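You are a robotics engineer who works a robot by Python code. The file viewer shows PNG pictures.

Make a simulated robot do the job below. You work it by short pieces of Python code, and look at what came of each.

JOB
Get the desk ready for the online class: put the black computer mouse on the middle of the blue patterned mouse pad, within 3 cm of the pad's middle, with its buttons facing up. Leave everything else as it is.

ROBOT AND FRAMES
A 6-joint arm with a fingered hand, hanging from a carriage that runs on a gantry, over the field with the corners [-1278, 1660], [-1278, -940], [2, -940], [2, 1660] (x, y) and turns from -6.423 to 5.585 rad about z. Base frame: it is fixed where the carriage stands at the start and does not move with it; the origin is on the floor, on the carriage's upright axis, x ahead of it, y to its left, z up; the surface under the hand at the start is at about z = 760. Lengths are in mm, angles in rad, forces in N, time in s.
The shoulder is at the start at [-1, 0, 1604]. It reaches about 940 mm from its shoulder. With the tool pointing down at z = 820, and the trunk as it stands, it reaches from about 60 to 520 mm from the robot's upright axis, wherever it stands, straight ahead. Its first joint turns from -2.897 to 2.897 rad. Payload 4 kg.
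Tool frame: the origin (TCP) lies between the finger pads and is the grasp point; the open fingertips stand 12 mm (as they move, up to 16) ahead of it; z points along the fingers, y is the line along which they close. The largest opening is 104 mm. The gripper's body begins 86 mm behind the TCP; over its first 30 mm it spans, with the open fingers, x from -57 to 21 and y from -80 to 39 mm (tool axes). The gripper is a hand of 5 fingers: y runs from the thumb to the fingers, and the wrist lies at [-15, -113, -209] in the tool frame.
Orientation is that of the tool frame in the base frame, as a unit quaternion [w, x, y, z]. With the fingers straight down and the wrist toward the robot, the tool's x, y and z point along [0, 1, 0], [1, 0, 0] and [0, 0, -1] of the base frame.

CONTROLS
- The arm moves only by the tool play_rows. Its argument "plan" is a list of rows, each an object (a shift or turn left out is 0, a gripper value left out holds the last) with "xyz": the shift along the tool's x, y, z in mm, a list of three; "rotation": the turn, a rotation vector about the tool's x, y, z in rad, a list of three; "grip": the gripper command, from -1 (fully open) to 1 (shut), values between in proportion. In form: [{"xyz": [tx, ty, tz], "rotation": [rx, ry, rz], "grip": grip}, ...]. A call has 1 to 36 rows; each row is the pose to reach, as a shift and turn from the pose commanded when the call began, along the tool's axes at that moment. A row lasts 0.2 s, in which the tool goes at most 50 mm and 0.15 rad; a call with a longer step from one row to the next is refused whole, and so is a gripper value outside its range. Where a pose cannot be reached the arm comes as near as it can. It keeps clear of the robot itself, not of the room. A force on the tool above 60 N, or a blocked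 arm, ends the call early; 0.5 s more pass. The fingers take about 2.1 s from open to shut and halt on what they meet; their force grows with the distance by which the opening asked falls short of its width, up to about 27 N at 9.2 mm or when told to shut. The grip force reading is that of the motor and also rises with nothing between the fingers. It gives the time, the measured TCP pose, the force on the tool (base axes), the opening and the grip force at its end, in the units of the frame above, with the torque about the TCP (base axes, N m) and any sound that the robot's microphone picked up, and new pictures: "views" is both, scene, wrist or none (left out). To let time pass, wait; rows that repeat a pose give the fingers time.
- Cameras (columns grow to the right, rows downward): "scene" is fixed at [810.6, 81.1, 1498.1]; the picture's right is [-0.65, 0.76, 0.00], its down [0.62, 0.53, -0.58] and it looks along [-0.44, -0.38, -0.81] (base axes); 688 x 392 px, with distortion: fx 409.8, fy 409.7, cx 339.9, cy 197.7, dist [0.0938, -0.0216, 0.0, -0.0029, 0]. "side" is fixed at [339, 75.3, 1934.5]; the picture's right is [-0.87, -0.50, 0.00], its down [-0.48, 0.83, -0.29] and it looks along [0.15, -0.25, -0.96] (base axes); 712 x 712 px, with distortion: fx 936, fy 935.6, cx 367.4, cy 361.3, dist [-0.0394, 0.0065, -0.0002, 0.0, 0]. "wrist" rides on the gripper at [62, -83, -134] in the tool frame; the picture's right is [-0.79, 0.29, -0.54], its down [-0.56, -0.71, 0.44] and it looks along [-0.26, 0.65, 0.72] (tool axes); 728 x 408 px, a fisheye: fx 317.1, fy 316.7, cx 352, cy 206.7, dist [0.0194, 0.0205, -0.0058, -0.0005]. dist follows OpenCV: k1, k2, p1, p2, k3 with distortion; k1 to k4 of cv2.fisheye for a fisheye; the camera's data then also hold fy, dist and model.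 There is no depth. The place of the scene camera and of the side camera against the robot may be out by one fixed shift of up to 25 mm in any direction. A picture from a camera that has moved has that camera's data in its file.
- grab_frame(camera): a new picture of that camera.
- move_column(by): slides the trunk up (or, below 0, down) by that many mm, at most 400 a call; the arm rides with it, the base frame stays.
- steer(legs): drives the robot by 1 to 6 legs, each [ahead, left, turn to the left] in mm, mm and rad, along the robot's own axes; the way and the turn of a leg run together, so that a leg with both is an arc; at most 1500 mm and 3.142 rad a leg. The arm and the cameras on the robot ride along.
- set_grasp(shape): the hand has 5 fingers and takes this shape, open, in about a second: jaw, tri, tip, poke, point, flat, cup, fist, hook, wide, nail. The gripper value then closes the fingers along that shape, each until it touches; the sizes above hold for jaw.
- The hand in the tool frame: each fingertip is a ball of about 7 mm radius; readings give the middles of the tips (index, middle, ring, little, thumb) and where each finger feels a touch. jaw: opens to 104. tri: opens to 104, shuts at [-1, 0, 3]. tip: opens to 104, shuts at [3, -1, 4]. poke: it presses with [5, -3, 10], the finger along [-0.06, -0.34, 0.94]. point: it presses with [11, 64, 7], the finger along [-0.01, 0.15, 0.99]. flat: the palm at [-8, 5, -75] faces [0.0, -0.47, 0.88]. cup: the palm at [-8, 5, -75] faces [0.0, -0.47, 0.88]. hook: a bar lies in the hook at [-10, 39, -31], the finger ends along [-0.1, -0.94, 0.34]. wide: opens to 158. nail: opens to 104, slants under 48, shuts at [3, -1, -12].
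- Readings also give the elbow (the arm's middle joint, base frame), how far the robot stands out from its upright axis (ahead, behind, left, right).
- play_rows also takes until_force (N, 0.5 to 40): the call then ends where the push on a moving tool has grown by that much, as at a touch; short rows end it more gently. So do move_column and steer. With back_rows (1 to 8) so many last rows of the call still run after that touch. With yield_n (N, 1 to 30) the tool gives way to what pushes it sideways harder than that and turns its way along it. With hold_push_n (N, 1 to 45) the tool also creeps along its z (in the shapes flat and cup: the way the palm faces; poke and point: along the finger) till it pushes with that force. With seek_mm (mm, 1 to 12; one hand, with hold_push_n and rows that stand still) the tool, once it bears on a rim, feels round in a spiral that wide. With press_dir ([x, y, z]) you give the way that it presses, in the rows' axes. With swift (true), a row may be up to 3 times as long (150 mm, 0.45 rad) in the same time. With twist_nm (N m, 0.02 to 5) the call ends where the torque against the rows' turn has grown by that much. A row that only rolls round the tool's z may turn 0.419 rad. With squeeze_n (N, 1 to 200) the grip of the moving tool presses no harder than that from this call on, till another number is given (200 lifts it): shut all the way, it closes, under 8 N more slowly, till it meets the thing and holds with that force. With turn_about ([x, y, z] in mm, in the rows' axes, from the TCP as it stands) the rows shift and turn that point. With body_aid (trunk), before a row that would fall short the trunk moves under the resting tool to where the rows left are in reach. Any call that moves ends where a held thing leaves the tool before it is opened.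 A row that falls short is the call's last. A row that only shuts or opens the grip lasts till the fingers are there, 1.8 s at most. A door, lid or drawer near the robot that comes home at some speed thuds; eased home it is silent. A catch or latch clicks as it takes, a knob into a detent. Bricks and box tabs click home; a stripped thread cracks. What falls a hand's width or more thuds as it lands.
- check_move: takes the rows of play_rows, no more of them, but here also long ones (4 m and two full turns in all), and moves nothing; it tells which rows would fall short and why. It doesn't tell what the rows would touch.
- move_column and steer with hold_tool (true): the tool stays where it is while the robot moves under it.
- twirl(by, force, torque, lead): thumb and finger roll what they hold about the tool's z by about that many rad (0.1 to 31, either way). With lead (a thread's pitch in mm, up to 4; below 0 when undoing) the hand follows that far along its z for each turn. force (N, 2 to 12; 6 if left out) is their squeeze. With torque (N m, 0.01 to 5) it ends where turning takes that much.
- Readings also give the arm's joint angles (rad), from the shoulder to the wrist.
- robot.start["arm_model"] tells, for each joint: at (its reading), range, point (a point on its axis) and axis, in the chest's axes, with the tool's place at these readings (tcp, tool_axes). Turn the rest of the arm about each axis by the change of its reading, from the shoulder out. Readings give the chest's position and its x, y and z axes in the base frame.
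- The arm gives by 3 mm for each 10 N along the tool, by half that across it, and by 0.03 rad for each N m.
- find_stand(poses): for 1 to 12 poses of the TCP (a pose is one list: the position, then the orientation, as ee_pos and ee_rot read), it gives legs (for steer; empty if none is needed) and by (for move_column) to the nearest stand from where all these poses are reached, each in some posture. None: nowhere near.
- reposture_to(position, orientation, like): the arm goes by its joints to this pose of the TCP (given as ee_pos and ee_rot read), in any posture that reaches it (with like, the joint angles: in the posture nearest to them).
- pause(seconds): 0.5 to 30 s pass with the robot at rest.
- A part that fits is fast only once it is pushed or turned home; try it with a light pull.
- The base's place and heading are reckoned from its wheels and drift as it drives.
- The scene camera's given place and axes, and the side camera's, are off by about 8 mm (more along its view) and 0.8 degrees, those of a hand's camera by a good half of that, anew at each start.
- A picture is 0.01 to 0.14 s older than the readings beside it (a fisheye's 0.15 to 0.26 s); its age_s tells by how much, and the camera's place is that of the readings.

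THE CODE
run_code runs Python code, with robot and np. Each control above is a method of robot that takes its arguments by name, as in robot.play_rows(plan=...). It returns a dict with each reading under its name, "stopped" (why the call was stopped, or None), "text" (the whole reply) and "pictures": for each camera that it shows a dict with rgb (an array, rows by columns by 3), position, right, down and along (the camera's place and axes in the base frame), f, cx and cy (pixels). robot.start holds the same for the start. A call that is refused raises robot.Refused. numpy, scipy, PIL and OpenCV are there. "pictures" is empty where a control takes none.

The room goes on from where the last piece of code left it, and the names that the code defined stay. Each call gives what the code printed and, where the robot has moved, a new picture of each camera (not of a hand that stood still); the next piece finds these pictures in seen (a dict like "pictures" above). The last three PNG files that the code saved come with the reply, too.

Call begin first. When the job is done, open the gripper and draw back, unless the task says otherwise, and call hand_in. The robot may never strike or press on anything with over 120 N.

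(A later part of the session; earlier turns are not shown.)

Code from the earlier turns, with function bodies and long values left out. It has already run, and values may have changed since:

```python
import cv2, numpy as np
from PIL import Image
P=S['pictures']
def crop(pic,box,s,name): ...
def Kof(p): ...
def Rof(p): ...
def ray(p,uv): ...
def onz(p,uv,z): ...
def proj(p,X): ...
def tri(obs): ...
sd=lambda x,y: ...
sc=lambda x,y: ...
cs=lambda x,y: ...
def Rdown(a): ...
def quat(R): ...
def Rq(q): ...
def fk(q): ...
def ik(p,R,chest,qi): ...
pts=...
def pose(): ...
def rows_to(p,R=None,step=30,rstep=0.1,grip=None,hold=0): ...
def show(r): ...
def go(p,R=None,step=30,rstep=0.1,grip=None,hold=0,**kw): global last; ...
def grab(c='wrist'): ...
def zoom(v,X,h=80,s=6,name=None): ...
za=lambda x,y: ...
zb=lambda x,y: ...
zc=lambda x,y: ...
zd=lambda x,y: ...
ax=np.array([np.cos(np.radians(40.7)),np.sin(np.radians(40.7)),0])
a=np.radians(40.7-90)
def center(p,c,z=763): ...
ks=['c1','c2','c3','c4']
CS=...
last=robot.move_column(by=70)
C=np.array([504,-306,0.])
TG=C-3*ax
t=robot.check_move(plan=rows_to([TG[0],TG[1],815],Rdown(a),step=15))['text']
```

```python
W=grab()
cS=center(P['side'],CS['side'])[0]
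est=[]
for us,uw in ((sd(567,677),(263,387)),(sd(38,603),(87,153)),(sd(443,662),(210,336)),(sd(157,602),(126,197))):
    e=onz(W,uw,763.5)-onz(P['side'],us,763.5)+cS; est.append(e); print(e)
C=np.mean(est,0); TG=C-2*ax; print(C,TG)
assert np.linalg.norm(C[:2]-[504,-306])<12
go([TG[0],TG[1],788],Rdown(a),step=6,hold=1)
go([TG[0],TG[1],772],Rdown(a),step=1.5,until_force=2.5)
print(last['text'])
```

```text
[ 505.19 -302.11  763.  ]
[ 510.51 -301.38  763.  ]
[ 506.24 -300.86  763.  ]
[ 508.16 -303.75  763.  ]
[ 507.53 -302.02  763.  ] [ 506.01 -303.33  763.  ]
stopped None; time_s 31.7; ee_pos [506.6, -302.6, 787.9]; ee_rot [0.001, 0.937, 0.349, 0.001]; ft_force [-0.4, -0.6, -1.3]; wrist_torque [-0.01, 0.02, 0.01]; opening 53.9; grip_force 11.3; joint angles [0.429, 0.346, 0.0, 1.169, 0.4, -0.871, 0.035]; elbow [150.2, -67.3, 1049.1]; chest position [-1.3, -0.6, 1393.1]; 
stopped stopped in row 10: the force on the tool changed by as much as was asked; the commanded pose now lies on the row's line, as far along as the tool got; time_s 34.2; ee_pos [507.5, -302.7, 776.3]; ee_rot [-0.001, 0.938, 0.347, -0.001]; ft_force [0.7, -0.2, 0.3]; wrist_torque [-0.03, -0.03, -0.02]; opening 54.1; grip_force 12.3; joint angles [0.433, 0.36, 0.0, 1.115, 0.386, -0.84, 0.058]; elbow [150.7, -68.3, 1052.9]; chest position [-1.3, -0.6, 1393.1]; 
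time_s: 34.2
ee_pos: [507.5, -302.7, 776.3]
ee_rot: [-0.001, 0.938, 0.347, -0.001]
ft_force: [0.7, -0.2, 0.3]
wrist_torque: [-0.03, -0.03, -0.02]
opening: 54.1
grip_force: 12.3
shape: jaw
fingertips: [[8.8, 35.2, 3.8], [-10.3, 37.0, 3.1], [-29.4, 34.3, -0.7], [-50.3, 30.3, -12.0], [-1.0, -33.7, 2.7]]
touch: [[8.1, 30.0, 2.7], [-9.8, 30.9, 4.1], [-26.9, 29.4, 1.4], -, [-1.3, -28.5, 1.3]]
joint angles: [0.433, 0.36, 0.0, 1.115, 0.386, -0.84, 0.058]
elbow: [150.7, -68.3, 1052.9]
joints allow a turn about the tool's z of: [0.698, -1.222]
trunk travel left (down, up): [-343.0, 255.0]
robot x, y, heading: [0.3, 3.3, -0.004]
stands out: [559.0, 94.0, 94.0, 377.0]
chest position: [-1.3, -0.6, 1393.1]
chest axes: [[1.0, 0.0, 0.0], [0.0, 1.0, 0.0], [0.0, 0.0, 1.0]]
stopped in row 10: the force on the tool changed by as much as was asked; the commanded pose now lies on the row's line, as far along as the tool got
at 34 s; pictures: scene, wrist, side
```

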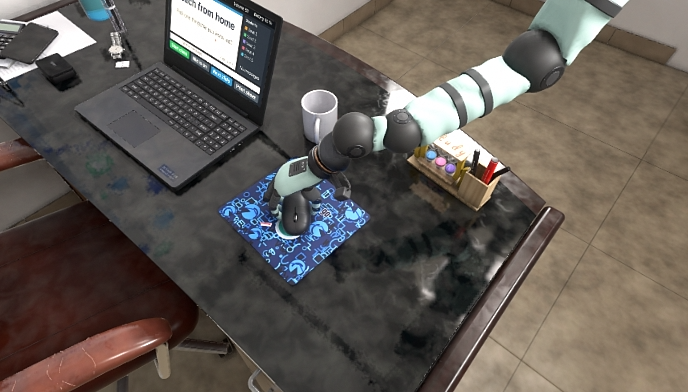

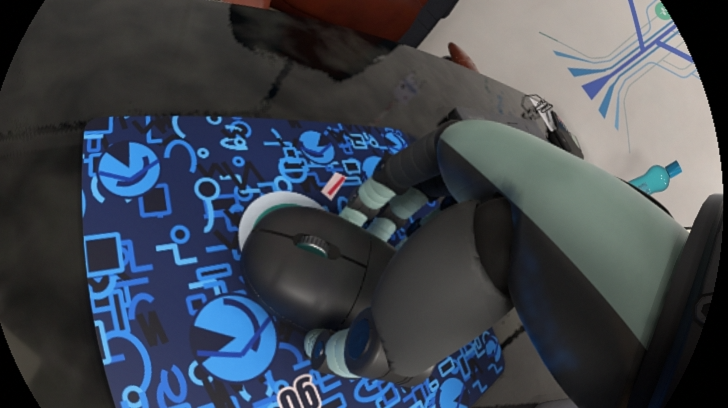

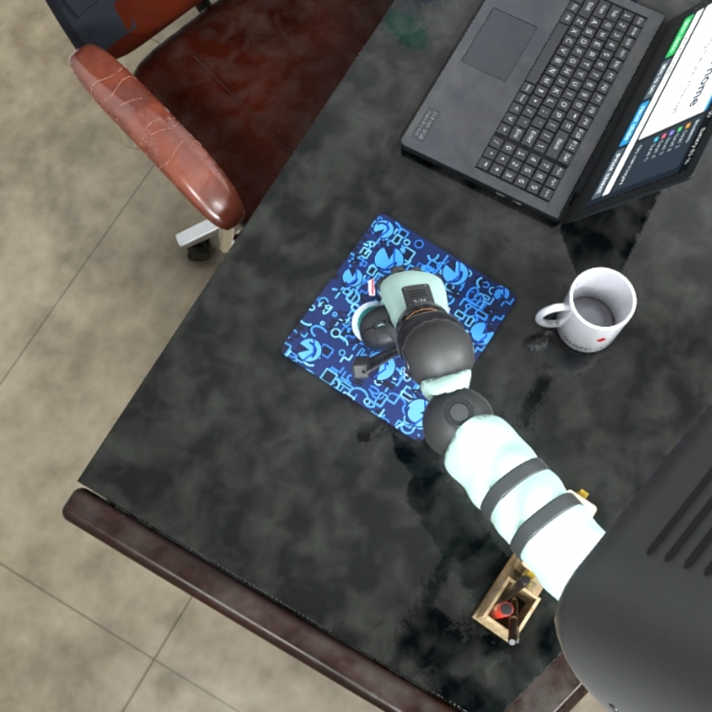

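```python
last=robot.play_rows(plan=[{'grip':g} for g in (0.0,-0.1,-0.2,-0.3,-0.45,-0.6,-0.75,-0.75)]);show(last);print(last.get('touch'))
if last['opening']>80:
    last=robot.play_rows(plan=[{'xyz':[0,0,-z]} for z in (4,10,20,32,45,60,80,100,120,120)]);show(last)
```

```text
stopped None; time_s 37.0; ee_pos [507.6, -302.7, 776.3]; ee_rot [-0.002, 0.938, 0.347, -0.001]; ft_force [-0.3, 0.3, 0.3]; wrist_torque [-0.02, -0.03, 0.01]; opening 91.5; grip_force 0.0; joint angles [0.433, 0.36, 0.0, 1.115, 0.384, -0.84, 0.059]; elbow [150.7, -68.3, 1052.9]; chest position [-1.3, -0.6, 1393.1]; 
None
stopped None; time_s 39.2; ee_pos [507.6, -303.2, 896.3]; ee_rot [-0.001, 0.938, 0.347, 0.0]; ft_force [0.4, -0.8, 0.1]; wrist_torque [0.01, 0.03, -0.01]; opening 91.7; grip_force 0.0; joint angles [0.38, 0.386, 0.0, 1.463, 0.759, -1.155, -0.318]; elbow [163.5, -64.5, 1058.3]; chest position [-1.1, -0.6, 1393.1];
at 39 s; pictures: scene, wrist, side
```

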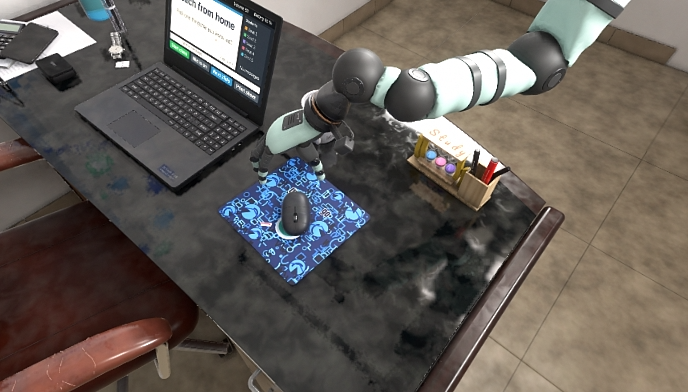

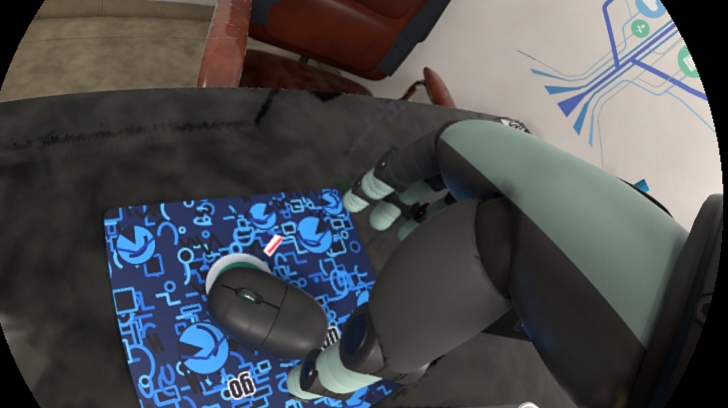

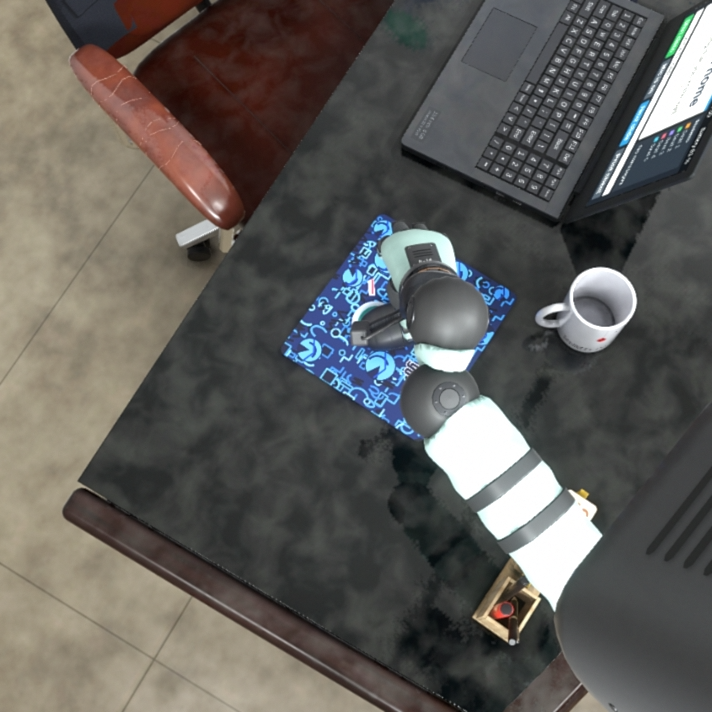

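```python
last=robot.move_column(by=205);show(last)
t=robot.check_move(plan=rows_to([325,-353,1080],Rdown(0),grip=-1))['text'];print(t)
if 'would fall short' not in t:
    go([325,-353,1080],Rdown(0),grip=-1,hold=2)
last=robot.pause(seconds=2)
F={c:grab(c) for c in ('side','scene')}
im=F['side']['rgb'].copy()
Image.fromarray(im).crop((270,200,530,450)).resize((1040,1000),Image.BICUBIC).save('a.png')
d=[cv2.absdiff(F[c]['rgb'],P[c]['rgb']) for c in F]
Image.fromarray(np.vstack([d[0],np.pad(d[1],((0,0),(0,24),(0,0)))])).save('b.png')
```

```text
stopped None; time_s 42.2; ee_pos [506.6, -303.5, 1101.2]; ee_rot [-0.001, 0.938, 0.347, -0.001]; ft_force [0.3, 0.4, -0.3]; wrist_torque [-0.05, -0.01, 0.02]; opening 91.7; grip_force 0.1; joint angles [0.38, 0.389, 0.0, 1.464, 0.771, -1.161, -0.332]; elbow [164.5, -68.1, 1263.5]; chest position [-0.8, -0.0, 1596.0]; 
would fall short: row 9 (row 9: joint 4 at its end (1 is at the shoulder); short by 22.0 mm and 0.105 rad; no clear posture reaches the last pose from here; it does with the tool turned by [-0.192, -0.192, 0.0] rad about the base axes; with body_aid the robot looks for a place from which the rows are in reach)
fingertips at the last pose, as now bent (base frame): [[378.0, -343.0, 1076.0], [377.0, -363.0, 1076.0], [378.0, -384.0, 1079.0], [375.0, -407.0, 1096.0], [273.0, -353.0, 1077.0]]
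at 44 s; pictures: scene, wrist, side, a.png, b.png
```

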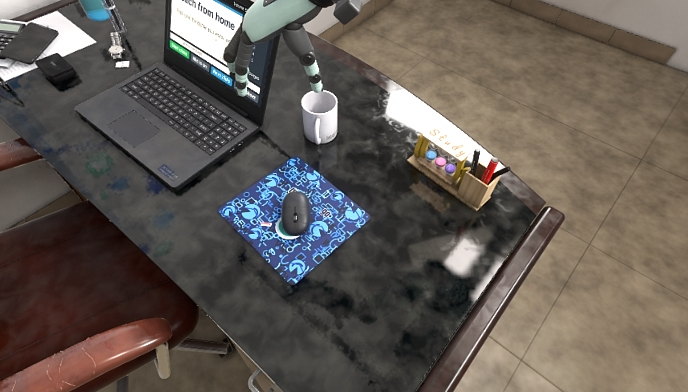

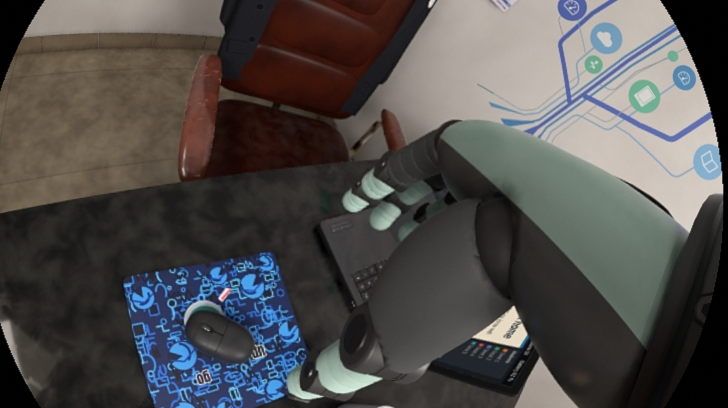

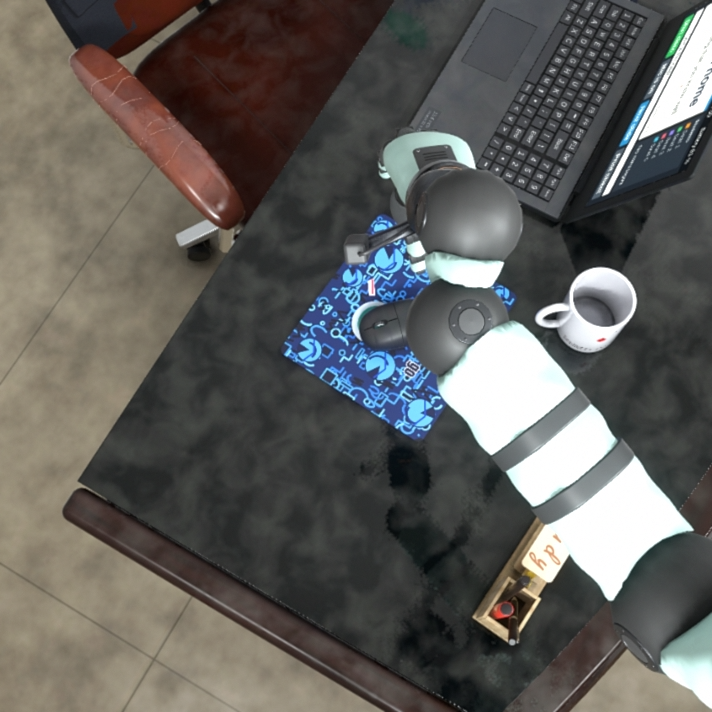

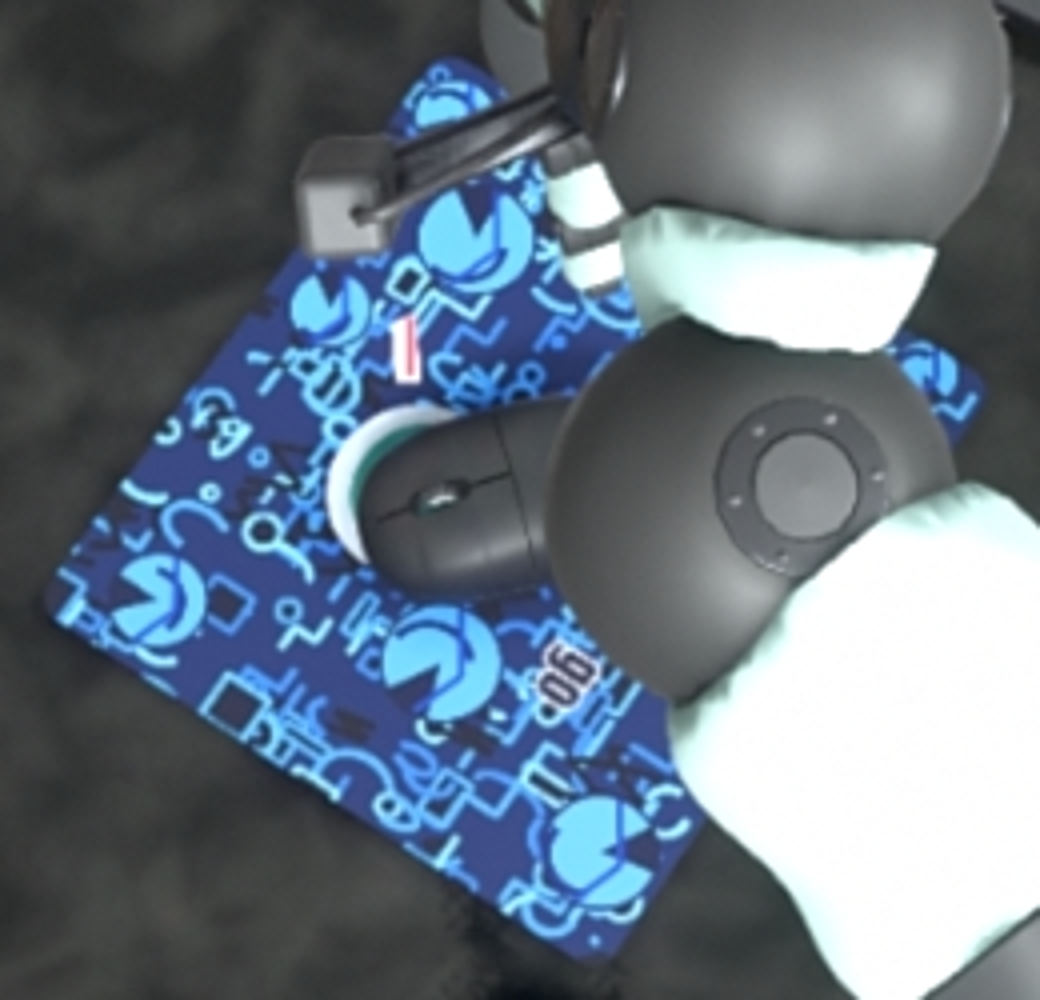

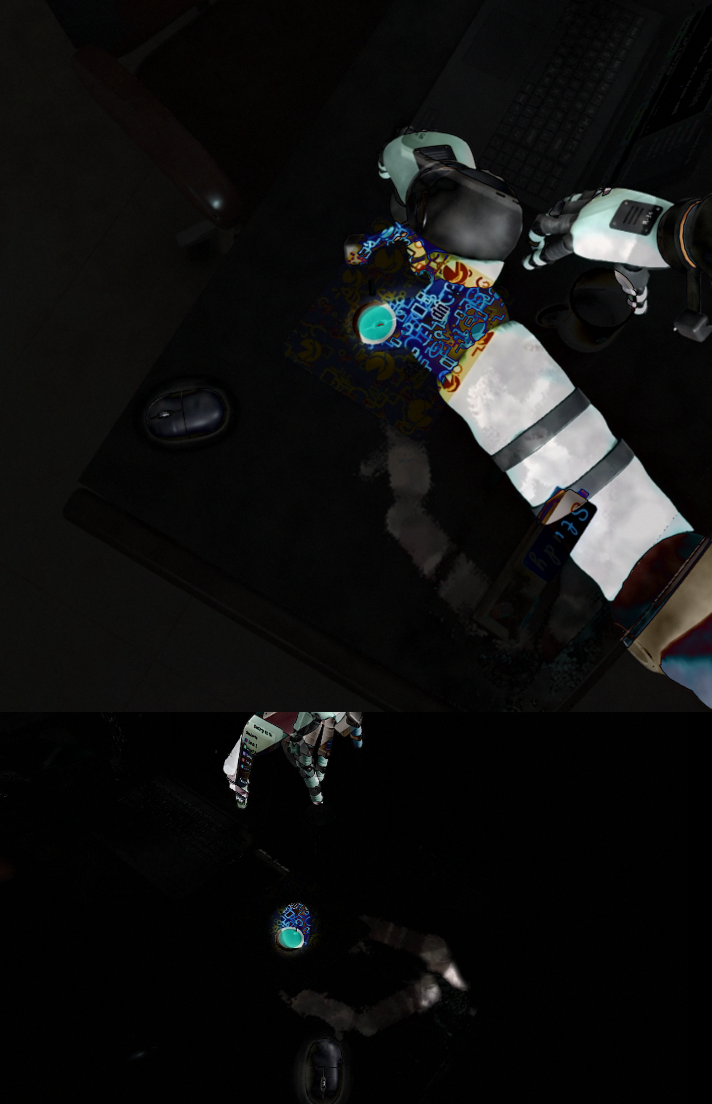

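```python
tgt=[470,-130,1060]
t=robot.check_move(plan=rows_to(tgt,Rdown(np.radians(-25)),grip=-1))['text'];print(t)
if 'would fall short' not in t:
    go(tgt,Rdown(np.radians(-25)),grip=-1,hold=2)
last=robot.pause(seconds=1)
F={c:grab(c) for c in ('side','scene')}
Image.fromarray(F['side']['rgb']).crop((270,200,530,450)).resize((1040,1000),Image.BICUBIC).save('a.png')
Tm=onz(F['side'],sd(511,473),799); print('mouse middle seam',Tm,'offset',(Tm-cS)[:2],np.linalg.norm((Tm-cS)[:2]))
```

```text
every row is in reach
fingertips at the last pose, as now bent (base frame): [[522.0, -143.0, 1056.0], [514.0, -161.0, 1056.0], [506.0, -181.0, 1059.0], [493.0, -200.0, 1076.0], [423.0, -108.0, 1057.0]]
stopped None; time_s 46.3; ee_pos [469.7, -129.8, 1058.5]; ee_rot [0.0, 0.844, 0.536, 0.0]; ft_force [0.2, -0.7, -0.4]; wrist_torque [-0.03, -0.01, 0.0]; opening 98.1; grip_force 0.1; joint angles [0.176, 0.049, 0.0, 1.78, 0.412, -1.168, -0.169]; elbow [54.0, -9.8, 1222.6]; chest position [-0.9, -0.0, 1596.0]; 
mouse middle seam [ 508.2  -295.85  799.  ] offset [0.   7.65] 7.654422036704181
at 47 s; pictures: scene, wrist, side, a.png
```

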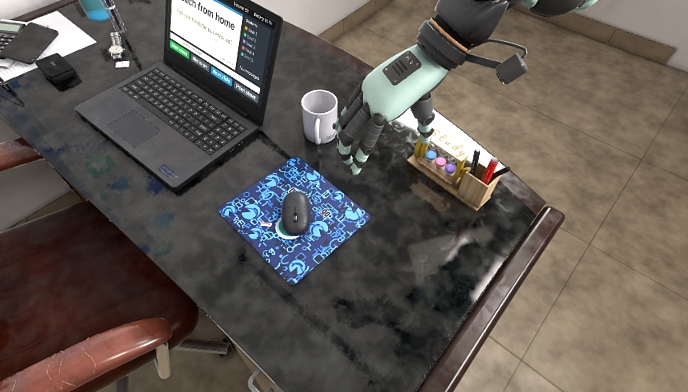

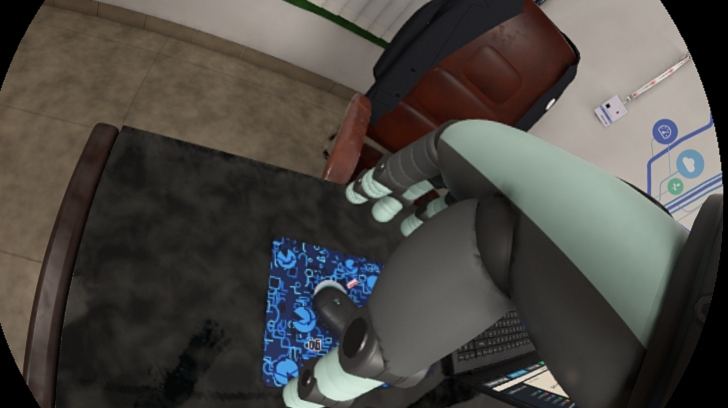

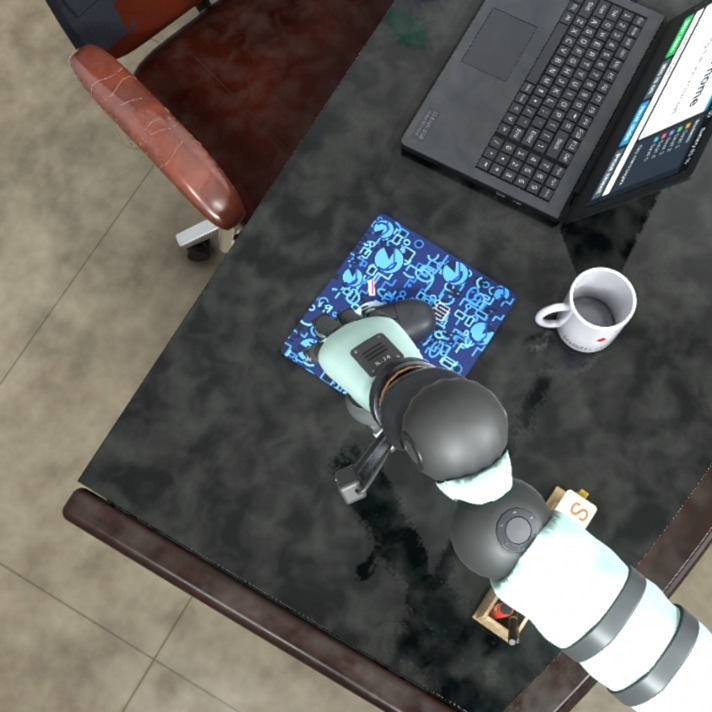

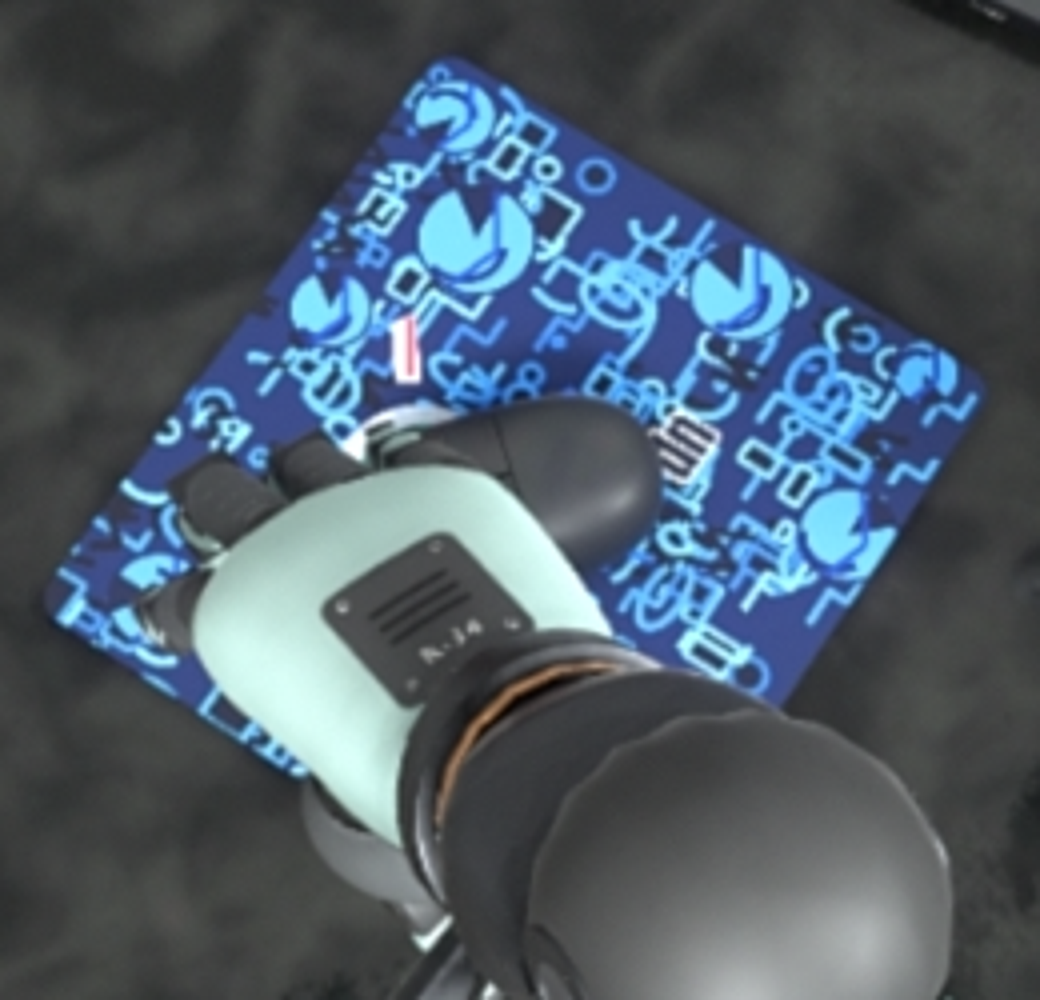

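Request:
hand_in()

```text
Handed in.
```

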